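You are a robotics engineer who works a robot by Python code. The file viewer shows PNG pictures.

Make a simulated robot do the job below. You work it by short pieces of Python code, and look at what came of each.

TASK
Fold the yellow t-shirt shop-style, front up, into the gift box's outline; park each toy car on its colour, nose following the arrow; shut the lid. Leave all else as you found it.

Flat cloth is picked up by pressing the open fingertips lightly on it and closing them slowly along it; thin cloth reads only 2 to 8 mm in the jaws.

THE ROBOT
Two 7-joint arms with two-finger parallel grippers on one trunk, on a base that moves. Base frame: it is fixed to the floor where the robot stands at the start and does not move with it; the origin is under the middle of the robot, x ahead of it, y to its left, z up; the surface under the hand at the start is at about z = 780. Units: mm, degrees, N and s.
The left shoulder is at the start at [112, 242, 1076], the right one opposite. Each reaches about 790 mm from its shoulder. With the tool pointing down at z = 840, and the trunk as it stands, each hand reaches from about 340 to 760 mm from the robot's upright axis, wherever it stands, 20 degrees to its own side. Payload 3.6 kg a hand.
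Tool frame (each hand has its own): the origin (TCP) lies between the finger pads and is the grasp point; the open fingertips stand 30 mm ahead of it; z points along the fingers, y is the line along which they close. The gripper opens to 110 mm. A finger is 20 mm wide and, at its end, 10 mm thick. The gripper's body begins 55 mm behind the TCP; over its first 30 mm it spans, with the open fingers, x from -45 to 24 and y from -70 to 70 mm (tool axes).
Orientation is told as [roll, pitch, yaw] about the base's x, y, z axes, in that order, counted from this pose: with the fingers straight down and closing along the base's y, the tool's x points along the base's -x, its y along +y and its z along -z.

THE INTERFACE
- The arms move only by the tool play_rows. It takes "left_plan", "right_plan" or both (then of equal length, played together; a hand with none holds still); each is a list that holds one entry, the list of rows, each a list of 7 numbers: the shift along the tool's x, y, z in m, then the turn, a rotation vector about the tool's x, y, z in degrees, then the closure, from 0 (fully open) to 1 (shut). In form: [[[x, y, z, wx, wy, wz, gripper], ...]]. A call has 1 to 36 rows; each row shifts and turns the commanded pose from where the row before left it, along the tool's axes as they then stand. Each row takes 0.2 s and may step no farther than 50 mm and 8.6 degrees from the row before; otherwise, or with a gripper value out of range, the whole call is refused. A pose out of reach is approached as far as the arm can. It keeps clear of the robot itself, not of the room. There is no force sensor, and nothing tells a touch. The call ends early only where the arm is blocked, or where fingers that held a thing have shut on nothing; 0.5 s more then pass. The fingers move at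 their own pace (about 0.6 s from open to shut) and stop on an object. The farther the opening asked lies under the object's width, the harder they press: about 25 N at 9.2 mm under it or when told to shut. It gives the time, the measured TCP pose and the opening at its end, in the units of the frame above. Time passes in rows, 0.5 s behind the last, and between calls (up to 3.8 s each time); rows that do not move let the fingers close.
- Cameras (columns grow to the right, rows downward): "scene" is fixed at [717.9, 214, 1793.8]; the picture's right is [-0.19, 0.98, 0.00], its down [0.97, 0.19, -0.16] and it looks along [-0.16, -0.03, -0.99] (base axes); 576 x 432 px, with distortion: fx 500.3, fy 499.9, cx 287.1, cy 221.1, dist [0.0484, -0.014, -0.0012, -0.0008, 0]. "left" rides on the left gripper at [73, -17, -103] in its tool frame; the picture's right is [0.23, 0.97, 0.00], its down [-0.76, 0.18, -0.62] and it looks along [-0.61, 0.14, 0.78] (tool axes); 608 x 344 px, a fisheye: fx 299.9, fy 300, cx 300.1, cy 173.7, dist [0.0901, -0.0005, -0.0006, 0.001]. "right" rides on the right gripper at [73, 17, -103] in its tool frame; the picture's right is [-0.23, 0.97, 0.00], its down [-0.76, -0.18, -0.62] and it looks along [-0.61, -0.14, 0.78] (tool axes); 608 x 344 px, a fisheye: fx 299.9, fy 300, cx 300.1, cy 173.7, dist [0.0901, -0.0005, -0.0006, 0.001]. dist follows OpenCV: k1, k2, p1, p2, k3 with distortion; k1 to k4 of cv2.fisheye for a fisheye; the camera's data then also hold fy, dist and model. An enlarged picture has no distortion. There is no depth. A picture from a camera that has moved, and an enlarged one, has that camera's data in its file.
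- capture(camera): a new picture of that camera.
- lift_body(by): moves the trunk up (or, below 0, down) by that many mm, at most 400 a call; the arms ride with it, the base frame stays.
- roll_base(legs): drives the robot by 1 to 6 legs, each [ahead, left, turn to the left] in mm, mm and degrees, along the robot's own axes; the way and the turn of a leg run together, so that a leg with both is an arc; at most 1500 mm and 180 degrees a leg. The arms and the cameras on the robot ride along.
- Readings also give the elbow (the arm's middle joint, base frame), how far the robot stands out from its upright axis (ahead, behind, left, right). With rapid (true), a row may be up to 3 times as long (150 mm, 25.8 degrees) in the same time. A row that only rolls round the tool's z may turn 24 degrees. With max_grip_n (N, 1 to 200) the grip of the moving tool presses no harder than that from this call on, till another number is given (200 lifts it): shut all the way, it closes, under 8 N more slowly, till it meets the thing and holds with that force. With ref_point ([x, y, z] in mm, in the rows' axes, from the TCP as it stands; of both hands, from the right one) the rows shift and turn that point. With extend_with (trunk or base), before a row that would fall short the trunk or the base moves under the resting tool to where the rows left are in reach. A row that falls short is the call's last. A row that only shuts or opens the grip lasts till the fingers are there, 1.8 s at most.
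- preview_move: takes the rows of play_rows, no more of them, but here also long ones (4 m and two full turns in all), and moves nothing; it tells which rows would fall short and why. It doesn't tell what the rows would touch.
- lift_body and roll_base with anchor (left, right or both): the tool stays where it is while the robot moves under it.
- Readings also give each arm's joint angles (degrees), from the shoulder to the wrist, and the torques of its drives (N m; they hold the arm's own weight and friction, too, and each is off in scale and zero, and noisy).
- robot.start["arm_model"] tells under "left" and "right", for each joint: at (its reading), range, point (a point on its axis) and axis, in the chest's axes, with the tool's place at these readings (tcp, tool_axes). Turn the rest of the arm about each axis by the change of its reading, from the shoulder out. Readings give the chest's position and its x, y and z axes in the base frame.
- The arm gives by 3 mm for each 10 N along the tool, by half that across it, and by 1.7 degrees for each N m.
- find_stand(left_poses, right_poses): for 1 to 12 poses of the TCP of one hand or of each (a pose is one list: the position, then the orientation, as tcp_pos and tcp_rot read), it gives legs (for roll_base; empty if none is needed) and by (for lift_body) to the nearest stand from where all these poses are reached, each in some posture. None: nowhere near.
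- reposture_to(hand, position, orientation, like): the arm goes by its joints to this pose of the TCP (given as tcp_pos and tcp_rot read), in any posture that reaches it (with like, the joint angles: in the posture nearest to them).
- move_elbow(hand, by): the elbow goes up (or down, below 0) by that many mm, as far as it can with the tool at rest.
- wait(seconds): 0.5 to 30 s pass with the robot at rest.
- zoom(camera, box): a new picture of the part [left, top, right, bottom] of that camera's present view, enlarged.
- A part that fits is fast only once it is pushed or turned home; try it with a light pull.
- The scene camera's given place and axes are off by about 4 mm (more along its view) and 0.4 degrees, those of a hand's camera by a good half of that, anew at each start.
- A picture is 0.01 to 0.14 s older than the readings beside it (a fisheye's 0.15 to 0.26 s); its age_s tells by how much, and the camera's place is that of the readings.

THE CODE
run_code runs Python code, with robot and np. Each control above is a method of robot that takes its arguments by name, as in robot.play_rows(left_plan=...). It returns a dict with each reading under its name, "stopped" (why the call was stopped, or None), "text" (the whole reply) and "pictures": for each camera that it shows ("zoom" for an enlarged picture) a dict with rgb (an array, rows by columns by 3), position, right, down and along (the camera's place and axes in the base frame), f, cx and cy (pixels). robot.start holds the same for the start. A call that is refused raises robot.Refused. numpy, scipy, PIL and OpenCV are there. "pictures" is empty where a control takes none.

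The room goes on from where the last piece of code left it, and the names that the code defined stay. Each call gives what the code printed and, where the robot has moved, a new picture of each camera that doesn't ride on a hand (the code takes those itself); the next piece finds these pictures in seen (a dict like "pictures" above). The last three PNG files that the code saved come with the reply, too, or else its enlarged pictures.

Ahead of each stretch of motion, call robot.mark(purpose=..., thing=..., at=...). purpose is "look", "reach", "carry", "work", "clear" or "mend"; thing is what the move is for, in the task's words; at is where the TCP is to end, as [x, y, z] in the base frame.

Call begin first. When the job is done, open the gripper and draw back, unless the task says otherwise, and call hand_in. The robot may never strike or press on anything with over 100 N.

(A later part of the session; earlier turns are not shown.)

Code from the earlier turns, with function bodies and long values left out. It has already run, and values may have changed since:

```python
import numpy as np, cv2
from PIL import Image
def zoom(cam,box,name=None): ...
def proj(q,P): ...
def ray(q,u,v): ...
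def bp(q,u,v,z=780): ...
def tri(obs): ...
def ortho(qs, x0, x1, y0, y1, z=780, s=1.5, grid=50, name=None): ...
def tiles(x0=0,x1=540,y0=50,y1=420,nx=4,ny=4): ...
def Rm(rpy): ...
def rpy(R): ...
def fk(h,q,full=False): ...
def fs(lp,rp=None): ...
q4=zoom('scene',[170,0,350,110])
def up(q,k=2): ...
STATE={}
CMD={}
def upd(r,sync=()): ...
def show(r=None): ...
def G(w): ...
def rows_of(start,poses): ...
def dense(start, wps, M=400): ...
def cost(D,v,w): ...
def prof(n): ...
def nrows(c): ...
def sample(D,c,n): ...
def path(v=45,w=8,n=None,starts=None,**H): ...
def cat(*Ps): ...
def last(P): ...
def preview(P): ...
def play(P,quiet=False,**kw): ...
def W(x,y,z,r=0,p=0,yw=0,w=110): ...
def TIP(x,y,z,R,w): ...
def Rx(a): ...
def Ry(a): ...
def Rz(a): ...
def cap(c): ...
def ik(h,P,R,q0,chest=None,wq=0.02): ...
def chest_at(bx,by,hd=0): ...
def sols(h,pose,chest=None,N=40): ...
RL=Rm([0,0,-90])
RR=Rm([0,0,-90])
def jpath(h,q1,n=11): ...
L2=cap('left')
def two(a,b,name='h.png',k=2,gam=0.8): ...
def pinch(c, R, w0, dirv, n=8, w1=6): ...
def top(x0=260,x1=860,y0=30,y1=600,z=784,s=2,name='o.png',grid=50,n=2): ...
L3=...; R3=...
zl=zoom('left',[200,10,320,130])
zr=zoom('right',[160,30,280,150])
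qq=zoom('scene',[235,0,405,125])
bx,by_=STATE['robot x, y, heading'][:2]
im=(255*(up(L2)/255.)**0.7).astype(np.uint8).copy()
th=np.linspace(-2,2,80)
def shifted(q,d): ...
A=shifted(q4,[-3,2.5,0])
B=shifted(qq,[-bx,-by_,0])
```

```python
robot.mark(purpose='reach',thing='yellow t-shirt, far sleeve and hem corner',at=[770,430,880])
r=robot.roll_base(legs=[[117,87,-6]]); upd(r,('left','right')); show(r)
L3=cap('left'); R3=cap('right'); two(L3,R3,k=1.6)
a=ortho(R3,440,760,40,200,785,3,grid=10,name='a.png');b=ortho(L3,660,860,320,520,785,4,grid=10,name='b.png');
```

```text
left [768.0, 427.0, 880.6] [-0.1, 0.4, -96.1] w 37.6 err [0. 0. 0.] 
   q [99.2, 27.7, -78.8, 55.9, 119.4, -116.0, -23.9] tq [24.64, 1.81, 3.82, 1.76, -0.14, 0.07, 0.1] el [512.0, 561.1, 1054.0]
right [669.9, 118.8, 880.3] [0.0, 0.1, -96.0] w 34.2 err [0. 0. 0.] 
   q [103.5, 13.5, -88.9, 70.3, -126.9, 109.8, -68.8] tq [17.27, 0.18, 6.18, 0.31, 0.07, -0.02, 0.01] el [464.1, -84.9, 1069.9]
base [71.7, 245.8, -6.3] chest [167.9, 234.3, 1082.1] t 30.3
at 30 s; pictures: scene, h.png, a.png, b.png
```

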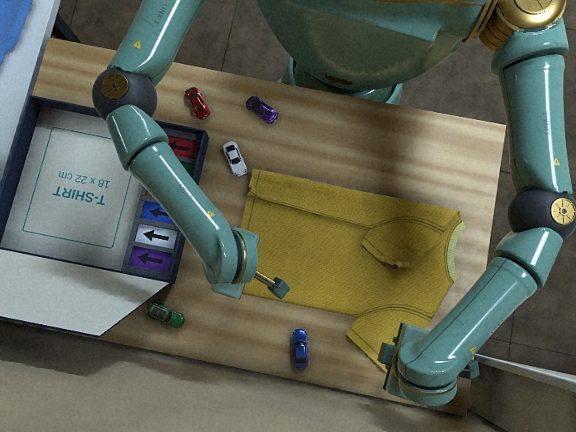

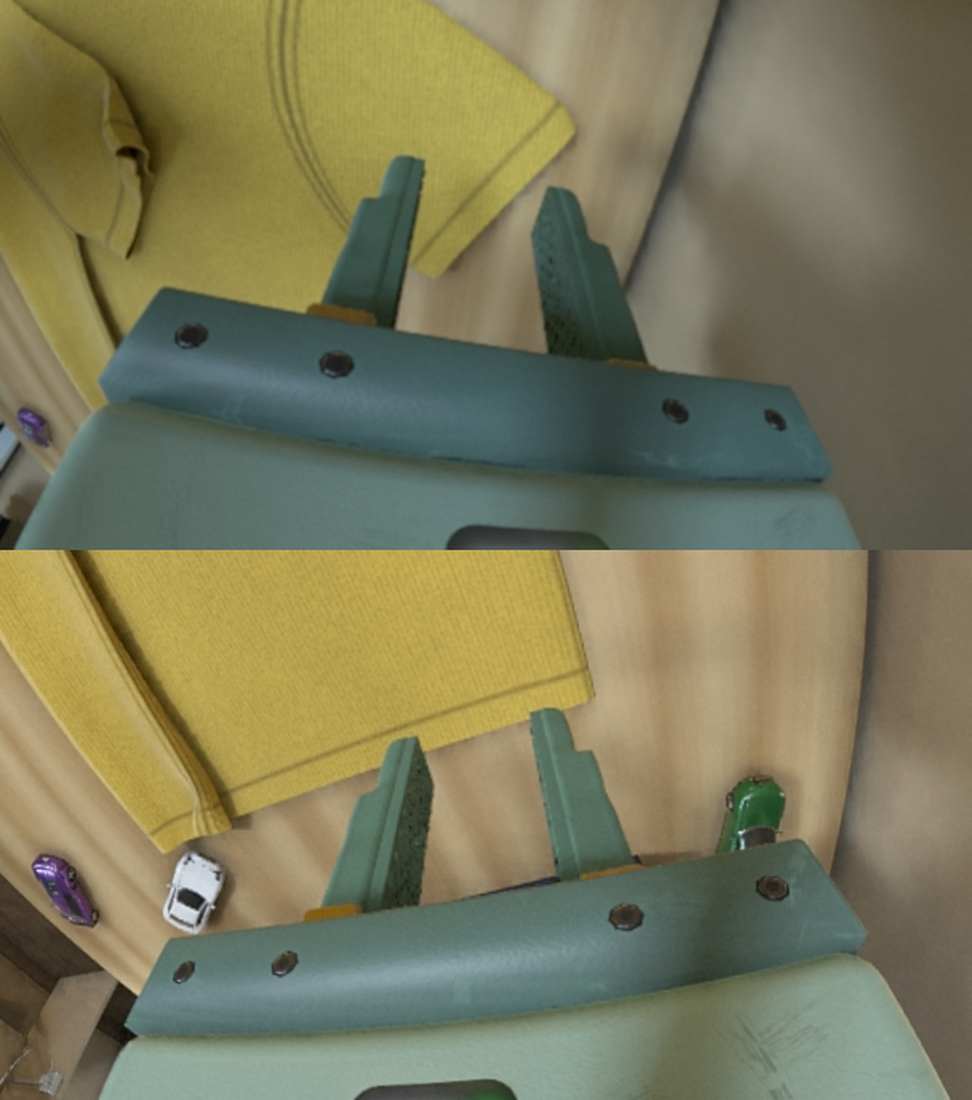

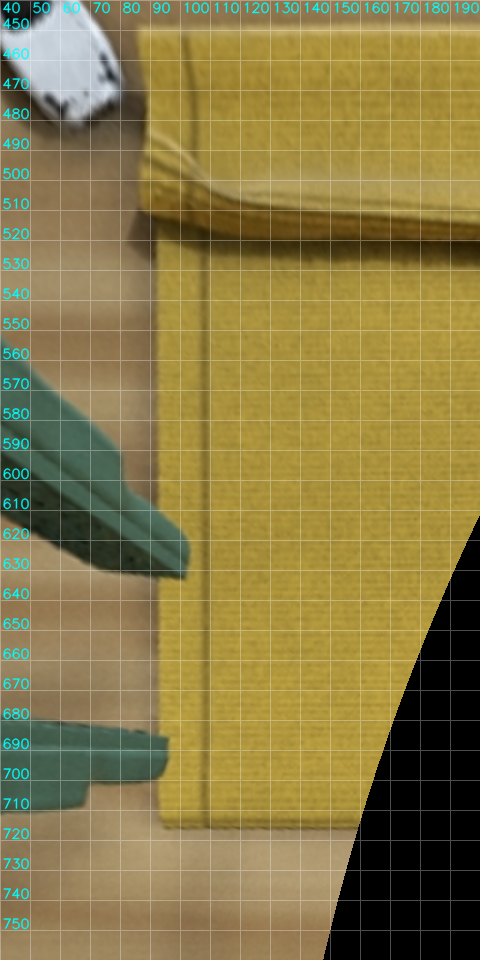

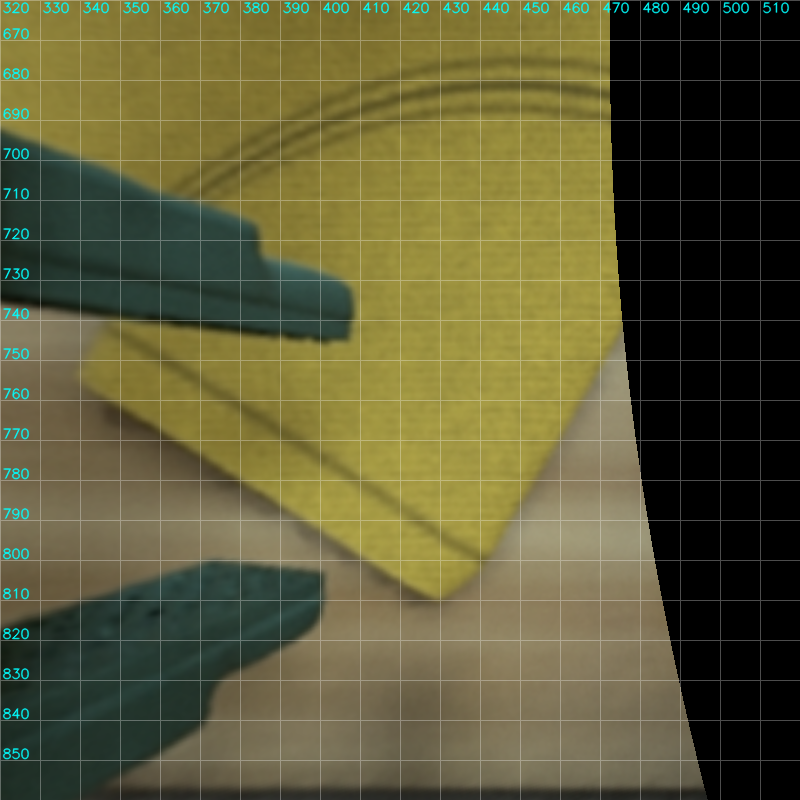

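```python
def pinch(c,R,w0,dirv,n=7,w1=6):
    out=[]
    for i in range(0,n+1):
        w=w0+(w1-w0)*i/n; wl=w0+(w1-w0)*min(i+1,n)/n
        p=np.array(c,float)+np.array(dirv,float)*(w0-wl)/2
        out.append(TIP(*p,R,w))
    out.append((out[-1][0],R,1.0))
    return out
robot.mark(purpose='reach',thing='yellow t-shirt, far sleeve and hem corner',at=[782,426,812])
P=cat(path(v=30,left=[TIP(782,426,800,RL,34)],right=[TIP(692,108,815,RR,32),TIP(695,107,800,RR,32)]),
      {'left':[TIP(782,426,790,RL,34),TIP(782,426,784,RL,34),TIP(782,426,781.5,RL,34)],'right':[TIP(695,107,790,RR,32),TIP(695,107,784,RR,32),TIP(695,107,782.5,RR,32)]})
pv=preview(P)
if 'every row' in pv['text']:
    play(P)
    zl=zoom('left',[200,40,400,180]); zr=zoom('right',[210,40,410,180]); two(zl,zr,k=1.1)
```

```text
6 rows: every row is in reach
left [781.9, 426.1, 815.5] [0.0, -0.3, -89.9] w 33.5 err [-0.1  0.1  4. ] 
   q [93.2, 22.8, -77.8, 45.3, 110.9, -106.2, -28.5] tq [19.56, 1.06, 1.89, 2.06, 0.15, 0.36, 0.1] el [514.0, 535.9, 1023.0]
right [694.6, 107.5, 815.4] [-0.2, 0.1, -90.1] w 30.9 err [-0.4  0.5  2.9] 
   q [97.6, 9.9, -91.1, 58.4, -126.2, 101.6, -78.7] tq [15.55, -0.78, 4.25, 0.71, 0.26, -0.06, -0.02] el [466.1, -66.0, 1037.0]
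base [71.6, 245.8, -6.3] chest [166.7, 234.6, 1082.2] t 32.1
at 32 s; pictures: scene, h.png
```

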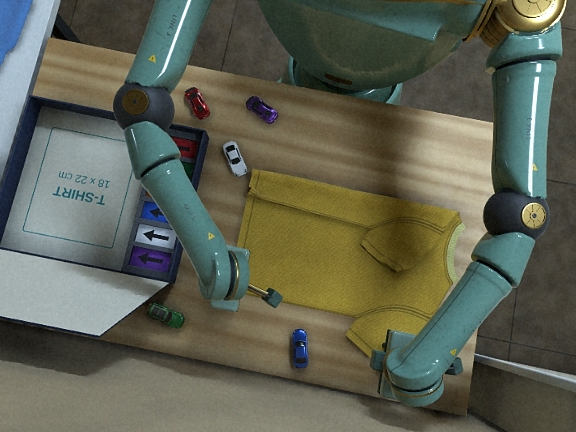

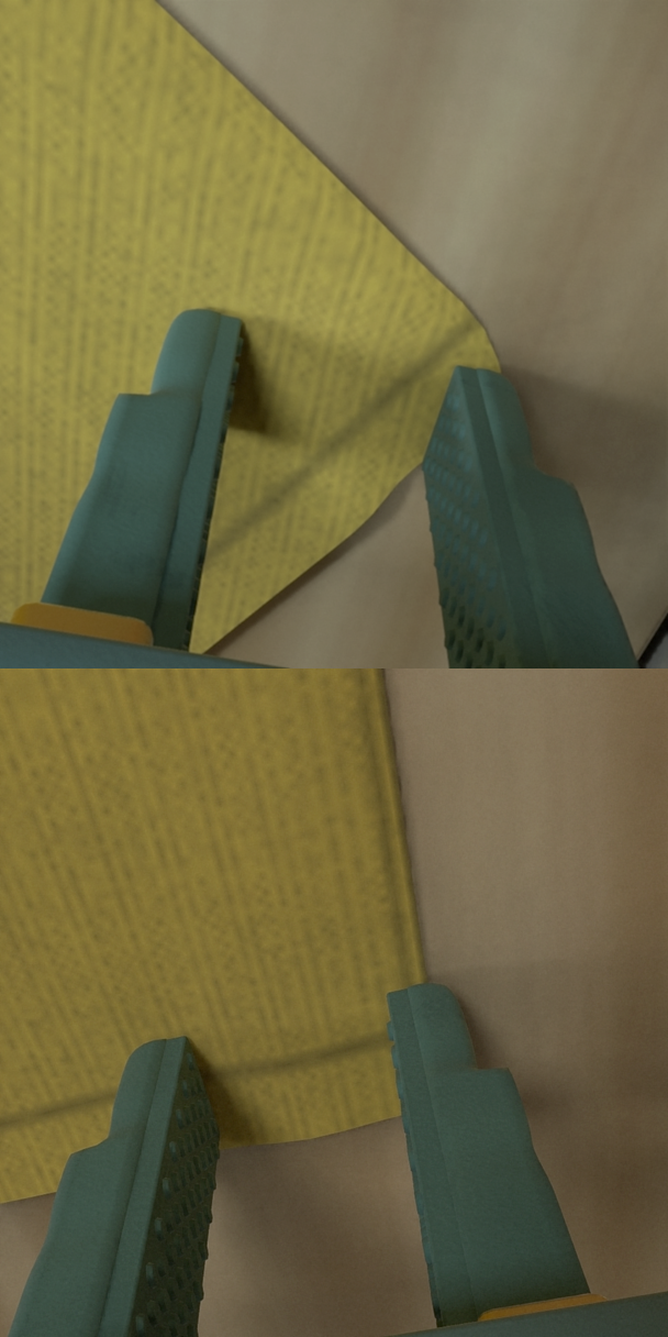

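```python
robot.mark(purpose='work',thing='yellow t-shirt, pinch the far side',at=[768,426,813])
PL=pinch([782,426,783],RL,34,[-1,0,0]); PR=pinch([695,107,783],RR,32,[-1,0,0])
play({'left':PL,'right':PR})
zl=zoom('left',[200,40,400,180]); zr=zoom('right',[210,40,410,180]); two(zl,zr,k=1.1)
T=top()
```

```text
left [768.1, 426.2, 815.5] [0.0, -0.4, -89.9] w 5.8 err [0.1 0.2 2.5] 
   q [92.5, 26.6, -78.2, 53.5, 111.8, -106.9, -23.9] tq [20.92, 1.94, 2.65, 1.57, -0.05, -0.08, 0.07] el [508.9, 556.0, 1020.1]
right [681.4, 107.5, 815.6] [-0.2, 0.1, -90.0] w 4.1 err [-0.6  0.5  2.6] 
   q [97.5, 12.4, -91.2, 64.4, -126.7, 101.8, -75.5] tq [15.23, -0.03, 4.41, 0.4, 0.07, -0.03, -0.01] el [463.1, -79.0, 1037.1]
base [71.6, 245.8, -6.3] chest [167.2, 234.6, 1082.1] t 39.6
at 40 s; pictures: scene, h.png, o.png
```

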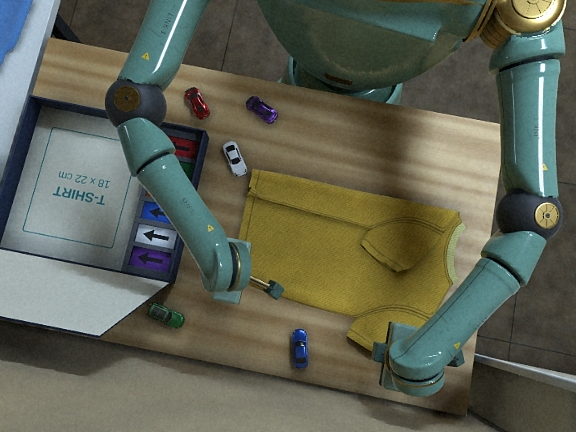

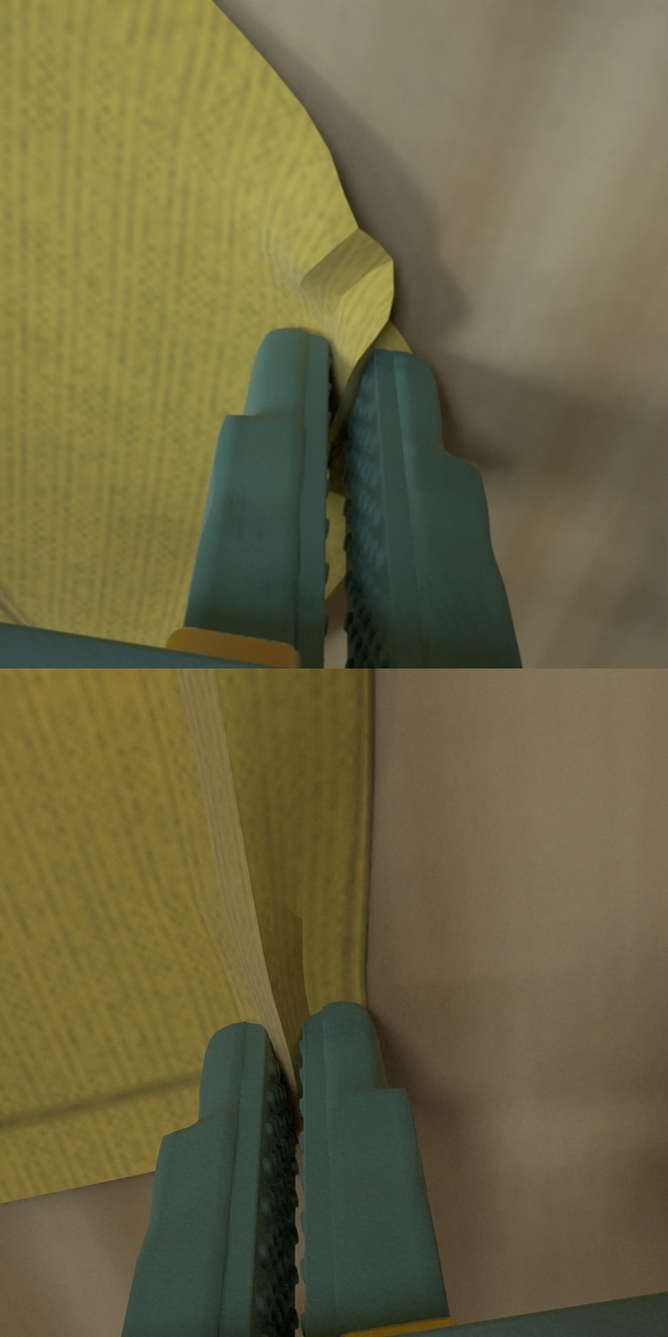

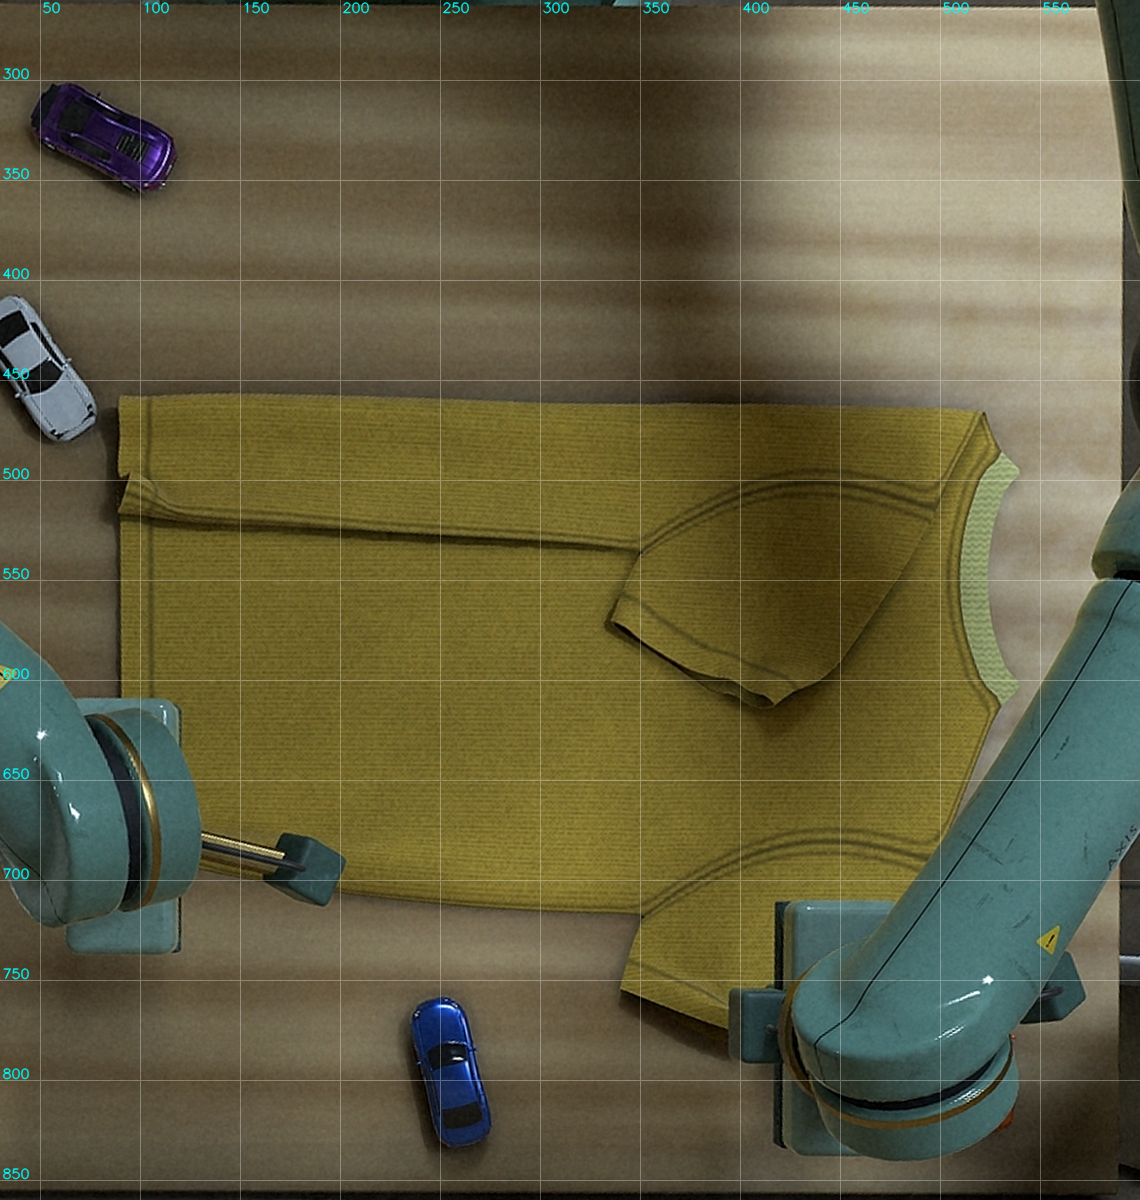

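```python
robot.mark(purpose='work',thing='yellow t-shirt, fold the far side in',at=[504,426,832])
PL=[];PR=[]
for t in [0.05,0.14,0.27,0.41,0.56,0.71,0.86,1.0]:
    PL.append(TIP(768-134*t**1.15,426,785+121*t**0.9,Ry(-5*t)@RL,0))
    u=max(0,(t-0.4)/0.6)
    PR.append(TIP(682-49*u,107,786+6*min(t/0.3,1)+35*u,Ry(-12*u)@RR,0))
for t in [0.13,0.28,0.44,0.6,0.76,0.89,0.97,1.0]:
    PL.append(TIP(634-123*t,426,906-103*t,Ry(-5-9*t)@RL,0))
    u=min(1,t/0.8)
    PR.append(TIP(633-47*u,107,827-27*u,Ry(-12-26*u)@RR,0))
P={'left':PL,'right':PR}
pv=preview(P)
if 'every row' in pv['text']:
    play(P)
    L3=cap('left'); R3=cap('right'); two(L3,R3,k=1.6)
    T=top()
```

```text
16 rows: every row is in reach
left [503.0, 426.3, 832.1] [14.1, 0.0, -89.9] w 5.4 err [-0.7  0.3 -0. ] 
   q [89.4, 60.9, -88.1, 141.1, 95.8, -106.3, 30.7] tq [13.07, 3.8, 3.76, 2.21, -0.34, -0.19, 0.08] el [409.8, 711.0, 1030.9]
right [567.4, 107.5, 824.1] [37.8, 0.0, -90.2] w 4.1 err [-0.1  0.5  0.5] 
   q [114.6, 24.7, -121.8, 125.2, -163.6, 84.2, -3.6] tq [12.77, 0.86, 5.72, 0.14, -0.46, 0.06, -0.04] el [439.0, -146.1, 1111.7]
base [71.6, 245.8, -6.3] chest [167.7, 234.6, 1082.4] t 43.2
at 44 s; pictures: scene, h.png, o.png
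```

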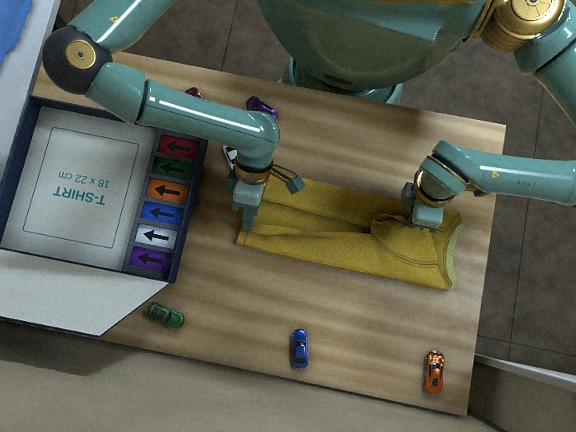

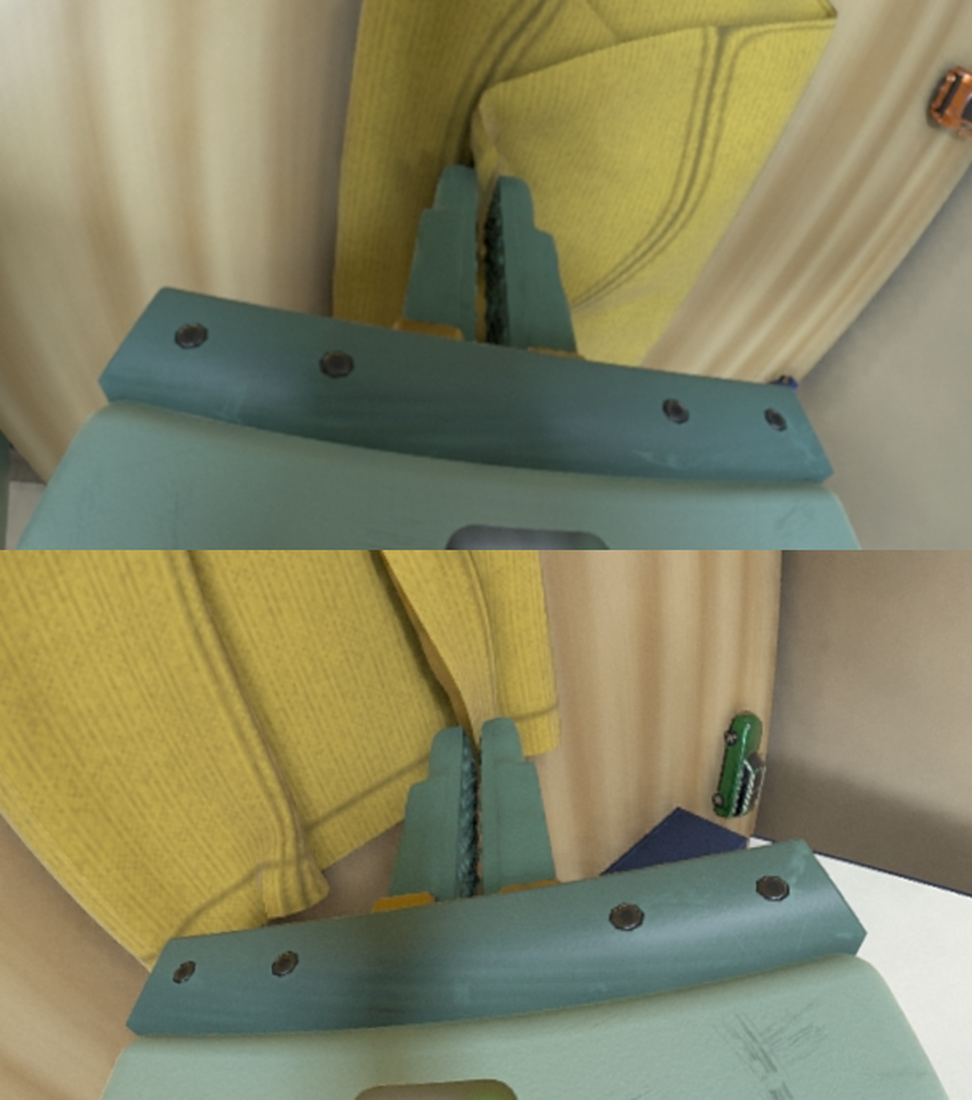

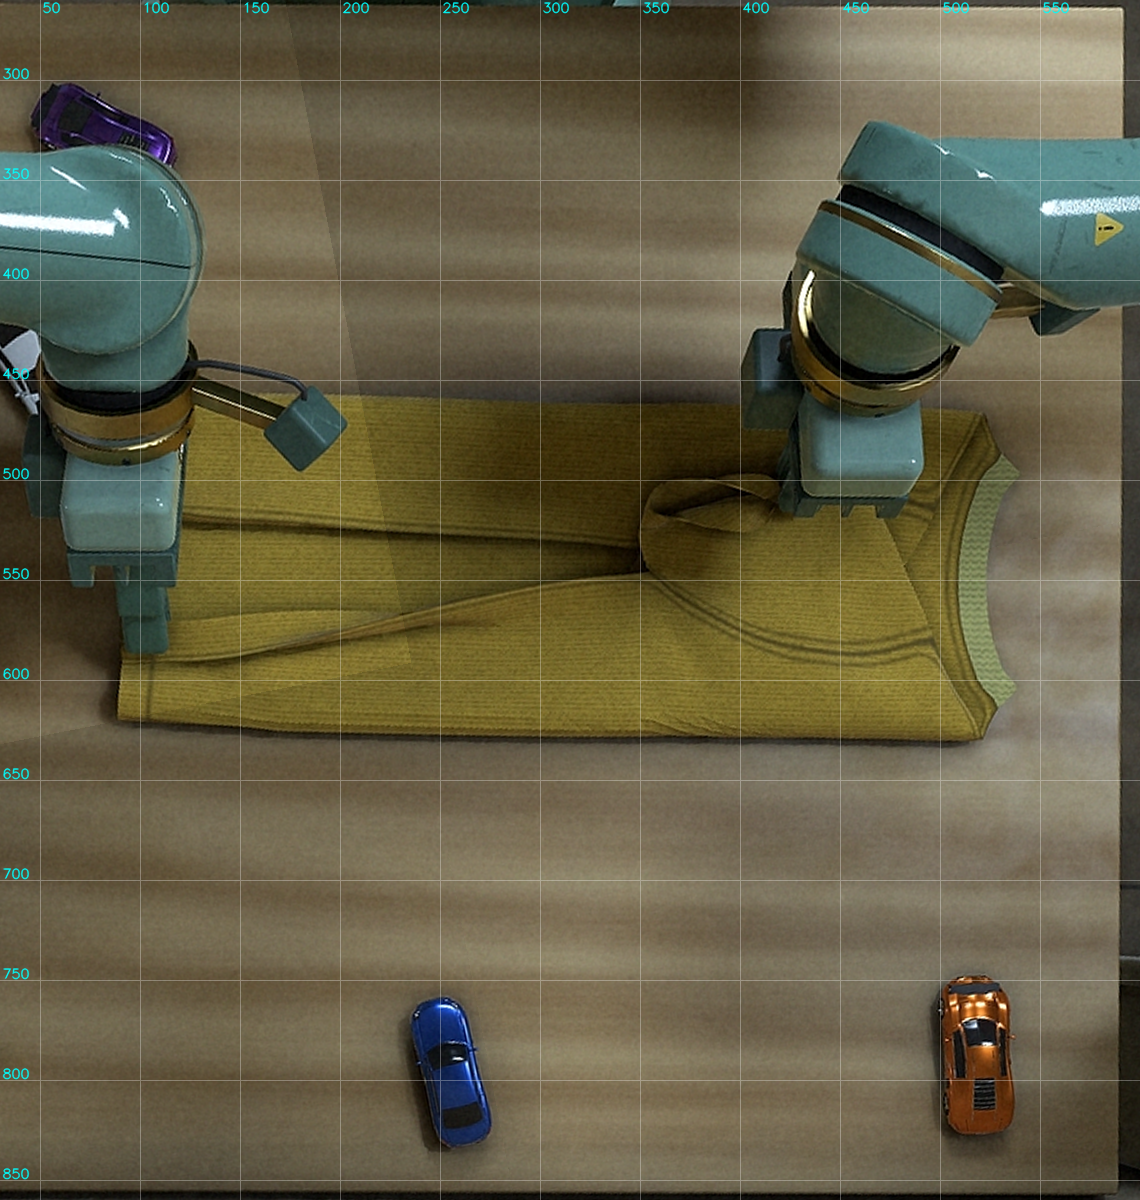

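```python
robot.mark(purpose='clear',thing='yellow t-shirt, far flap',at=[480,420,885])
PL=[TIP(508,426,804,Ry(-11)@RL,14),TIP(501,426,803,Ry(-7)@RL,26),TIP(492,426,802,Ry(-3)@RL,32),TIP(481,426,802,RL,32),TIP(472,426,808,RL,32),TIP(471,425,828,RL,32),TIP(478,422,848,RL,32),TIP(482,420,855,RL,32)]
PR=[TIP(583,107,801,Ry(-31)@RR,12),TIP(577,107,799,Ry(-23)@RR,22),TIP(568,107,796,Ry(-15)@RR,22),TIP(557,107,794,Ry(-7)@RR,22),TIP(547,107,794,RR,22),TIP(543,107,812,RR,22),TIP(536,107,840,RR,26),TIP(532,107,855,RR,30)]
P={'left':PL,'right':PR}
pv=preview(P)
if 'every row' in pv['text']:
    play(P)
    L3=cap('left'); R3=cap('right'); two(L3,R3,k=1.6)
    T=top(400,700,30,600,790,2.4,grid=20)
```

```text
8 rows: every row is in reach
left [481.5, 420.9, 885.0] [0.0, -0.2, -89.9] w 32.5 err [-0.5  0.9  0. ] 
   q [101.3, 59.2, -86.6, 137.3, 125.4, -111.4, 30.5] tq [14.44, 2.04, 4.01, 1.05, 0.04, -0.04, 0.1] el [423.0, 704.9, 1067.9]
right [531.9, 107.4, 885.2] [-0.2, 0.1, -89.7] w 29.9 err [-0.1  0.4  0.2] 
   q [121.1, 26.7, -109.2, 110.8, -105.9, 88.2, -42.1] tq [14.31, 0.58, 5.9, -1.26, 0.16, 0.11, -0.04] el [427.8, -153.1, 1150.2]
base [71.6, 245.8, -6.3] chest [167.7, 234.8, 1082.4] t 45.8
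at 46 s; pictures: scene, h.png, o.png
```

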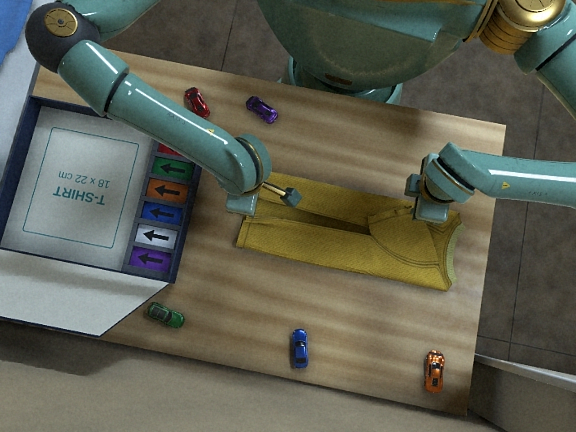

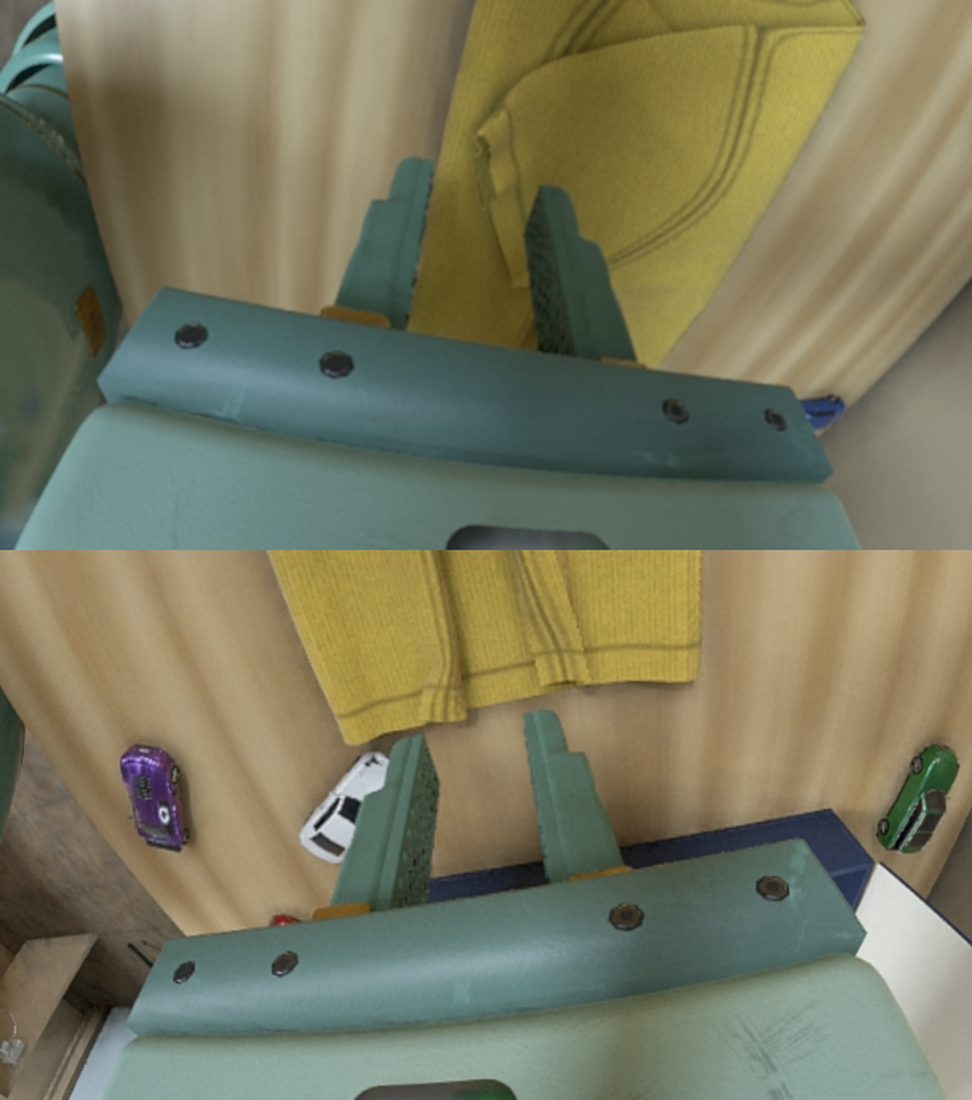

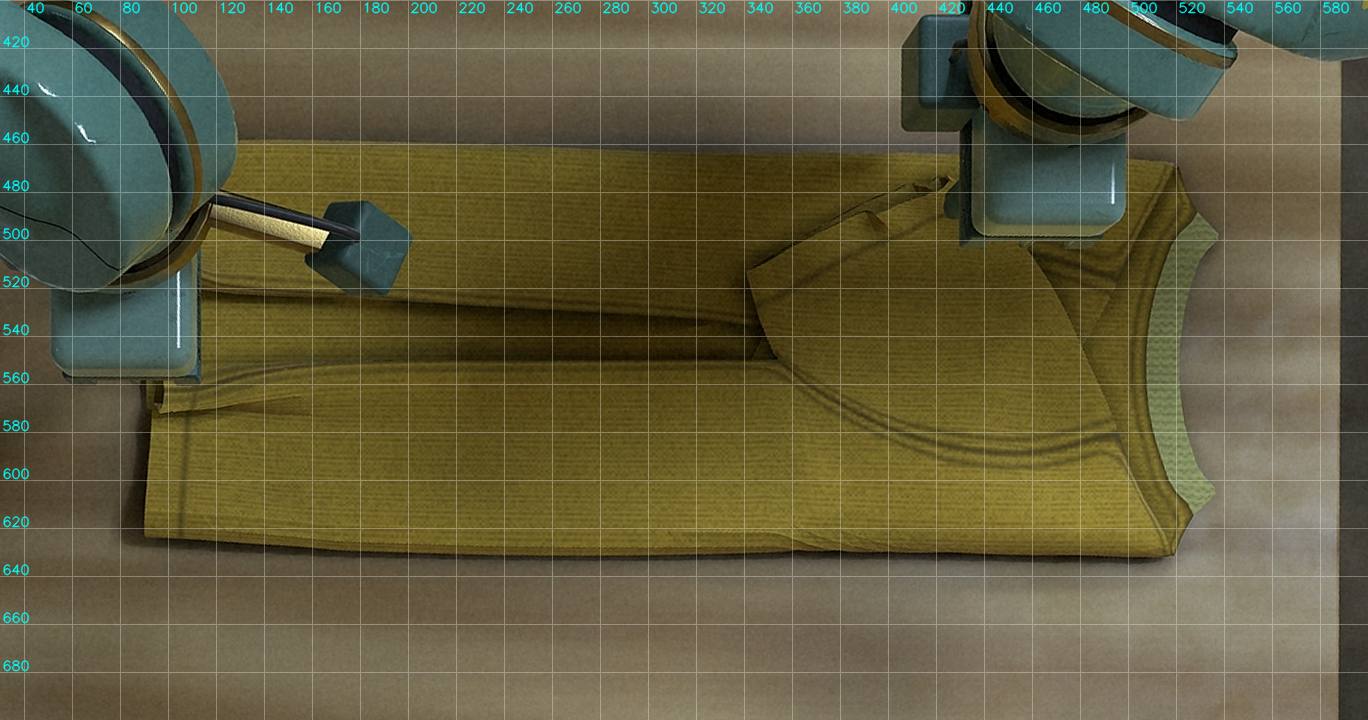

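```python
zr=zoom('right',[190,0,460,150]); Image.fromarray(up(zr)).save('b.png')
a=ortho([R3,zr],430,660,50,190,790,4,grid=10,name='a.png')
for yr in (0,-180):
  for pr,pl in ((0,0),(-10,0),(-20,0),(-20,10),(-30,0)):
    RA=Ry(pr)@Rm([0,0,yr]); RB=Ry(pl)@Rm([0,0,-180])
    P=path(left=[TIP(590,300,860,Ry(pl/2)@Rm([0,0,-140]),46),TIP(606,135,840,RB,46),TIP(606,119,788,RB,46)],
           right=[TIP(490,115,850,Ry(pr)@Rm([0,0,(yr-90)/2]),46),TIP(478,119,820,RA,46),TIP(478,119,788,RA,46)])
    print(yr,pr,pl,end=' '); preview(P)
```

```text
0 0 0 14 rows: every row is in reach
0 -10 0 14 rows: every row is in reach
0 -20 0 14 rows: every row is in reach
0 -20 10 14 rows: every row is in reach
0 -30 0 15 rows: every row is in reach
-180 0 0 14 rows: every row is in reach
-180 -10 0 14 rows: every row is in reach
-180 -20 0 14 rows: every row is in reach
-180 -20 10 14 rows: every row is in reach
-180 -30 0 15 rows: every row is in reach
at 46 s; pictures: scene, b.png, a.png
```

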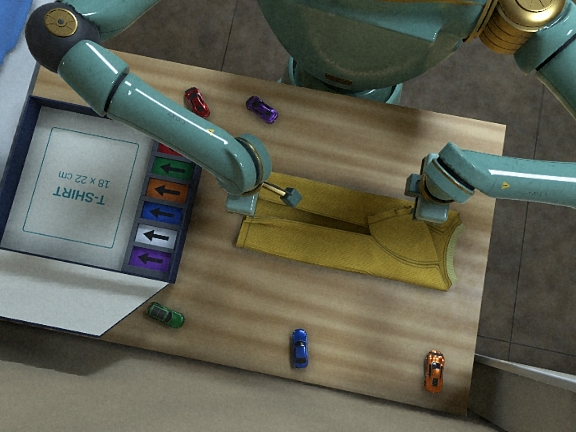

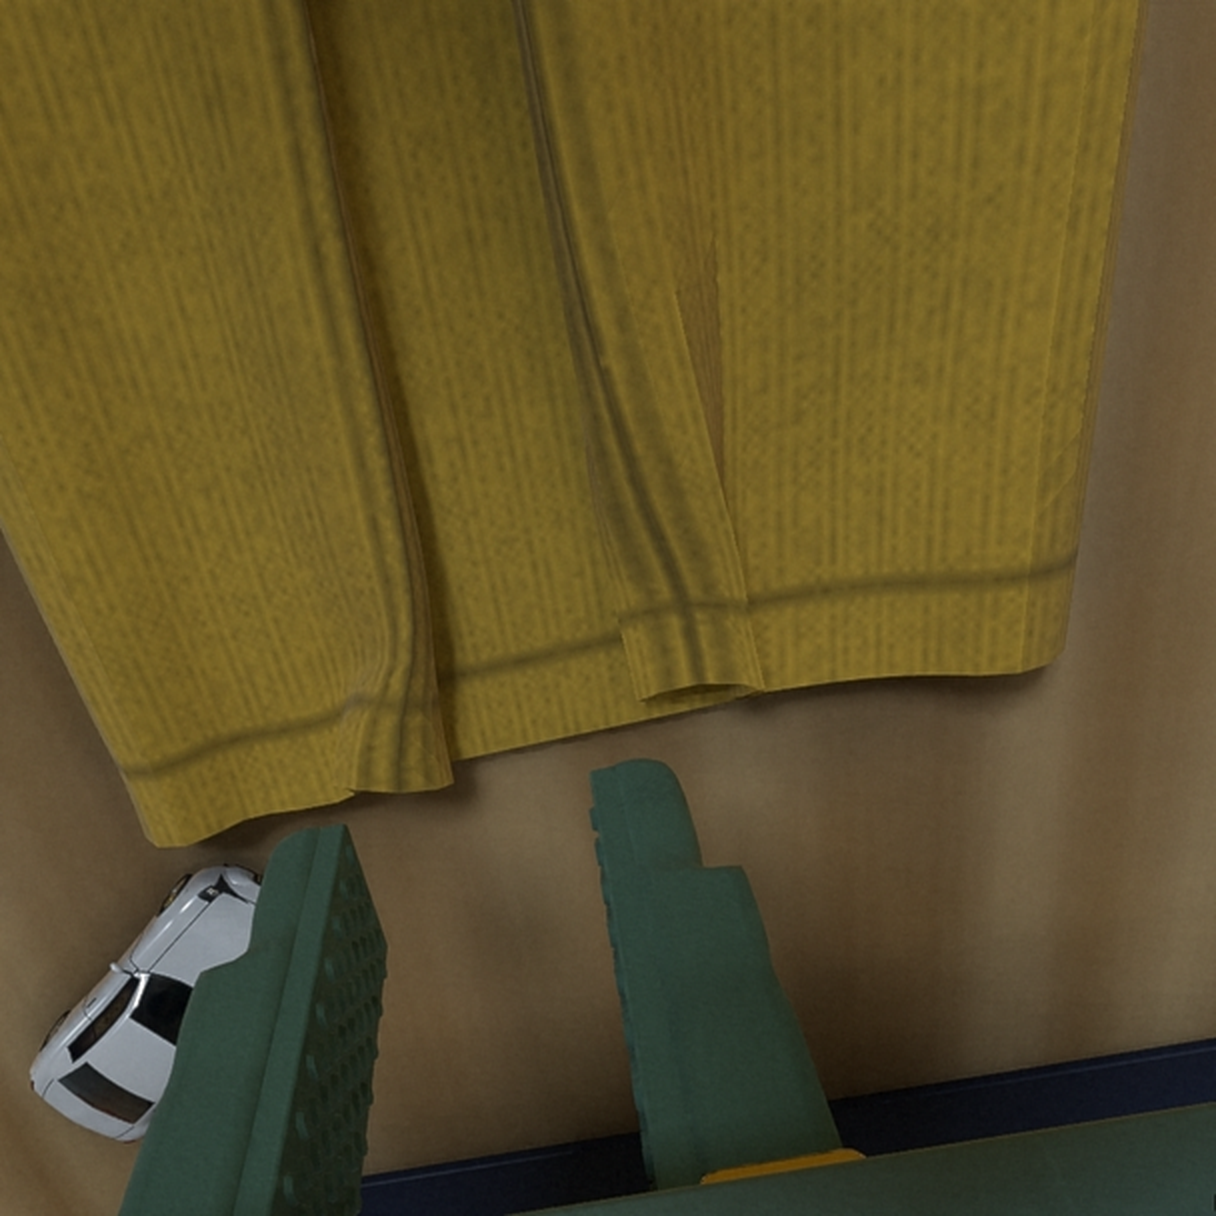

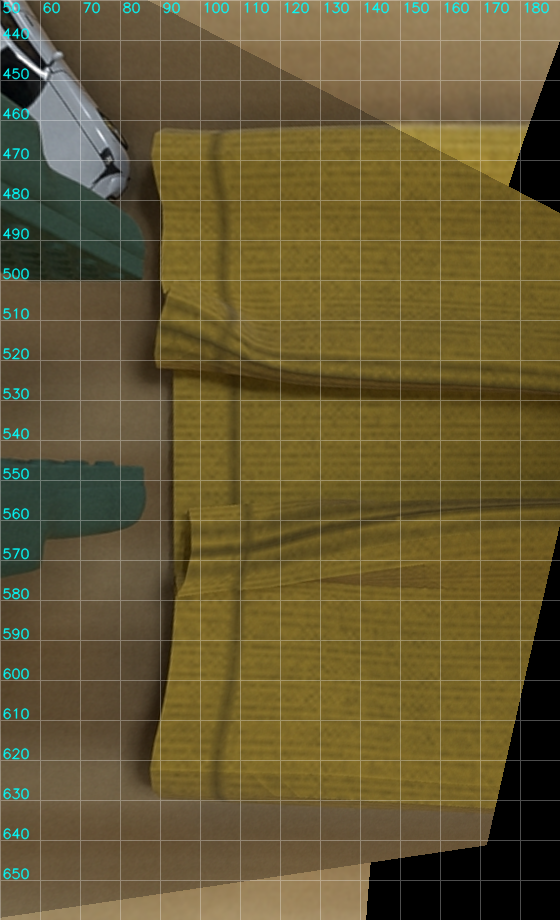

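```python
def spheres(h,p,R,el=None):
    s=1 if h=='right' else -1
    L=[((0,y,z),30) for y in(-45,0,45) for z in(-75,-105)]+[((-30,0,-78),24),((-30,0,-105),24),((82,19*s,-114),22),((55,10*s,-135),14),((0,0,-140),45),((0,0,-190),68),((0,0,-15),18),((0,0,15),14)]
    C=[p+R@np.array(c,float) for c,r in L]; r=[r for c,r in L]
    if el is not None:
        w=p-190*R[:,2]
        for t in np.linspace(0.15,1,7): C.append(w+(el-w)*t); r.append(48)
    return np.array(C),np.array(r,float)
def clearance(P,chest=None,q0=None,verbose=True):
    C,CA=chest if chest is not None else (np.array(STATE['chest position']),np.array(STATE['chest axes']).T)
    q=dict(q0) if q0 else {h:STATE[h+'_joint angles'] for h in('left','right')}; n=len(next(iter(P.values()))); out=[]
    for i in range(n):
        S={}
        for h in q:
            p,R,g=P[h][i] if h in P else CMD[h]
            q[h],e=ik(h,p,R,q[h],(C,CA)); S[h]=spheres(h,p,R,C+CA@fk(h,q[h],True)[2][3])
        D=np.linalg.norm(S['left'][0][:,None]-S['right'][0][None],axis=2)-S['left'][1][:,None]-S['right'][1][None]
        out.append(int(D.min()))
    if verbose: print('clearance',out,{h:np.round(q[h]) for h in q})
    return q
RA=Ry(-14)@Rm([0,0,-180]); RB=Ry(6)@Rm([0,0,-180])
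P=path(left=[TIP(590,290,860,Ry(4)@Rm([0,0,-150]),46),TIP(610,150,835,RB,46),TIP(608,121,815,RB,46)],
       right=[TIP(484,119,850,Ry(-12)@Rm([0,0,-150]),46),TIP(481,121,835,RA,46),TIP(481,121,815,RA,46)])
clearance(P); pv=preview(P)
```

```text
clearance [158, 150, 140, 130, 120, 109, 99, 89, 78, 63, 49, 39, 33, 26] {'left': array([  89.,   -7.,  -72.,   60.,  116., -126.,  -66.]), 'right': array([ 107.,   29., -103.,  131., -140.,   98.,   69.])}
14 rows: every row is in reach
at 46 s; pictures: scene
```

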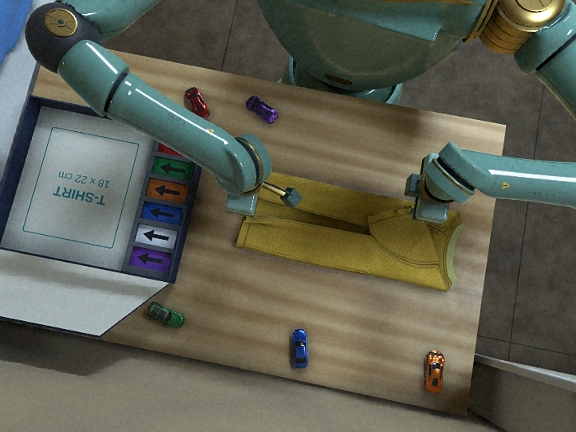

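```python
robot.mark(purpose='reach',thing='yellow t-shirt, hem corners',at=[611,121,845])
play(P)
L3=cap('left'); R3=cap('right'); two(L3,R3,k=1.6)
a=ortho(R3,420,560,40,200,790,4,grid=10,name='a.png');b=ortho(L3,520,680,40,200,790,4,grid=10,name='b.png');
```

```text
left [610.7, 121.1, 844.7] [0.0, -5.9, 179.9] w 45.4 err [-0.4  0.1 -0.1] 
   q [89.6, -6.2, -73.0, 60.7, 116.7, -124.8, -66.3] tq [21.76, -1.23, 4.0, 3.33, -0.06, 0.18, 0.07] el [502.0, 380.2, 1005.0]
right [473.6, 121.8, 844.1] [-0.1, 13.9, 179.9] w 45.1 err [-0.1  0.8 -0. ] 
   q [108.3, 28.5, -103.9, 131.5, -139.3, 96.9, 70.1] tq [12.55, -0.03, 5.53, 0.36, -0.21, 0.06, -0.07] el [433.0, -162.0, 1087.0]
base [71.6, 245.8, -6.3] chest [167.9, 234.4, 1082.1] t 49.0
at 49 s; pictures: scene, h.png, a.png, b.png
```

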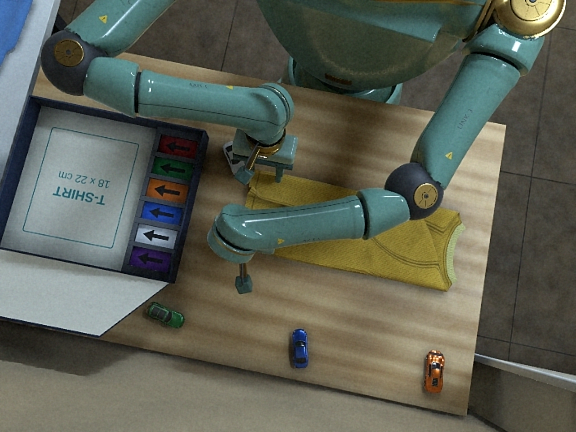

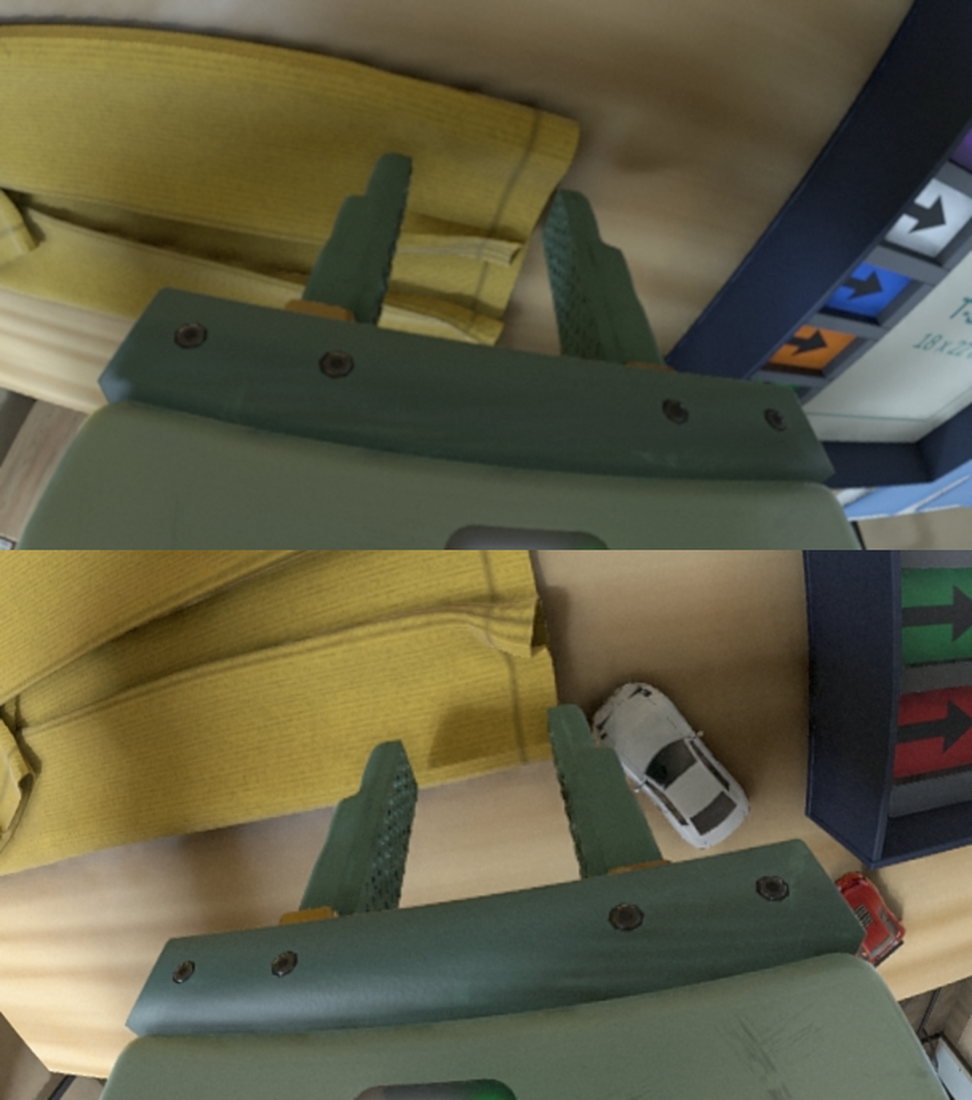

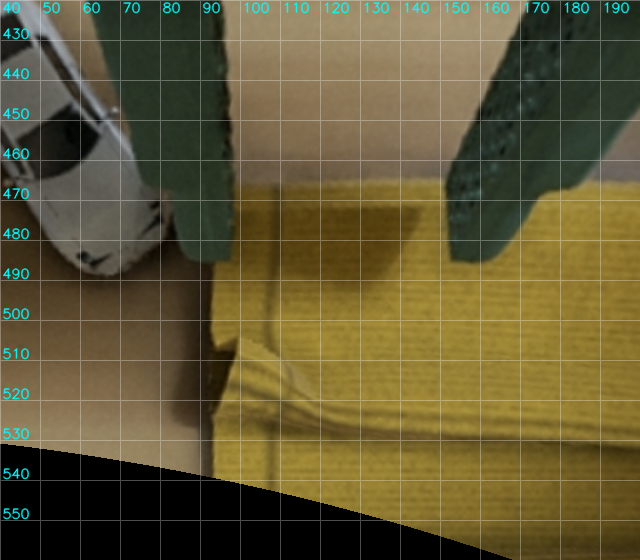

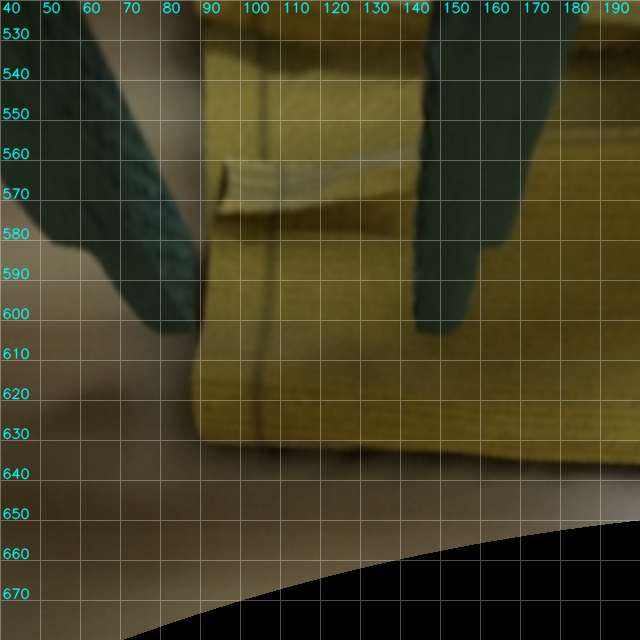

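```python
P={'left':[TIP(610,121,z,RB,46) for z in(805,794,788,785.5)],'right':[TIP(483,123,z,RA,46) for z in(805,794,789,786.5)]}
play(P)
zl=zoom('left',[200,40,400,180]); zr=zoom('right',[210,40,410,180]); two(zl,zr,k=1.1)
```

```text
left [613.2, 121.2, 817.7] [0.1, -5.9, -180.0] w 45.4 err [0.1 0.2 2.4] 
   q [86.6, -6.9, -72.9, 58.3, 111.6, -121.5, -70.3] tq [19.62, -2.94, 2.93, 2.64, -0.03, 0.25, 0.04] el [497.1, 377.0, 989.1]
right [475.4, 123.5, 817.8] [-0.1, 14.0, -179.9] w 44.9 err [-0.3  0.5  2.2] 
   q [105.1, 27.7, -106.3, 129.7, -143.2, 95.1, 71.1] tq [10.63, 0.6, 4.12, 0.25, -0.05, -0.11, -0.06] el [435.1, -157.8, 1069.9]
base [71.6, 245.8, -6.3] chest [166.8, 234.6, 1082.2] t 50.0
at 50 s; pictures: scene, h.png
```

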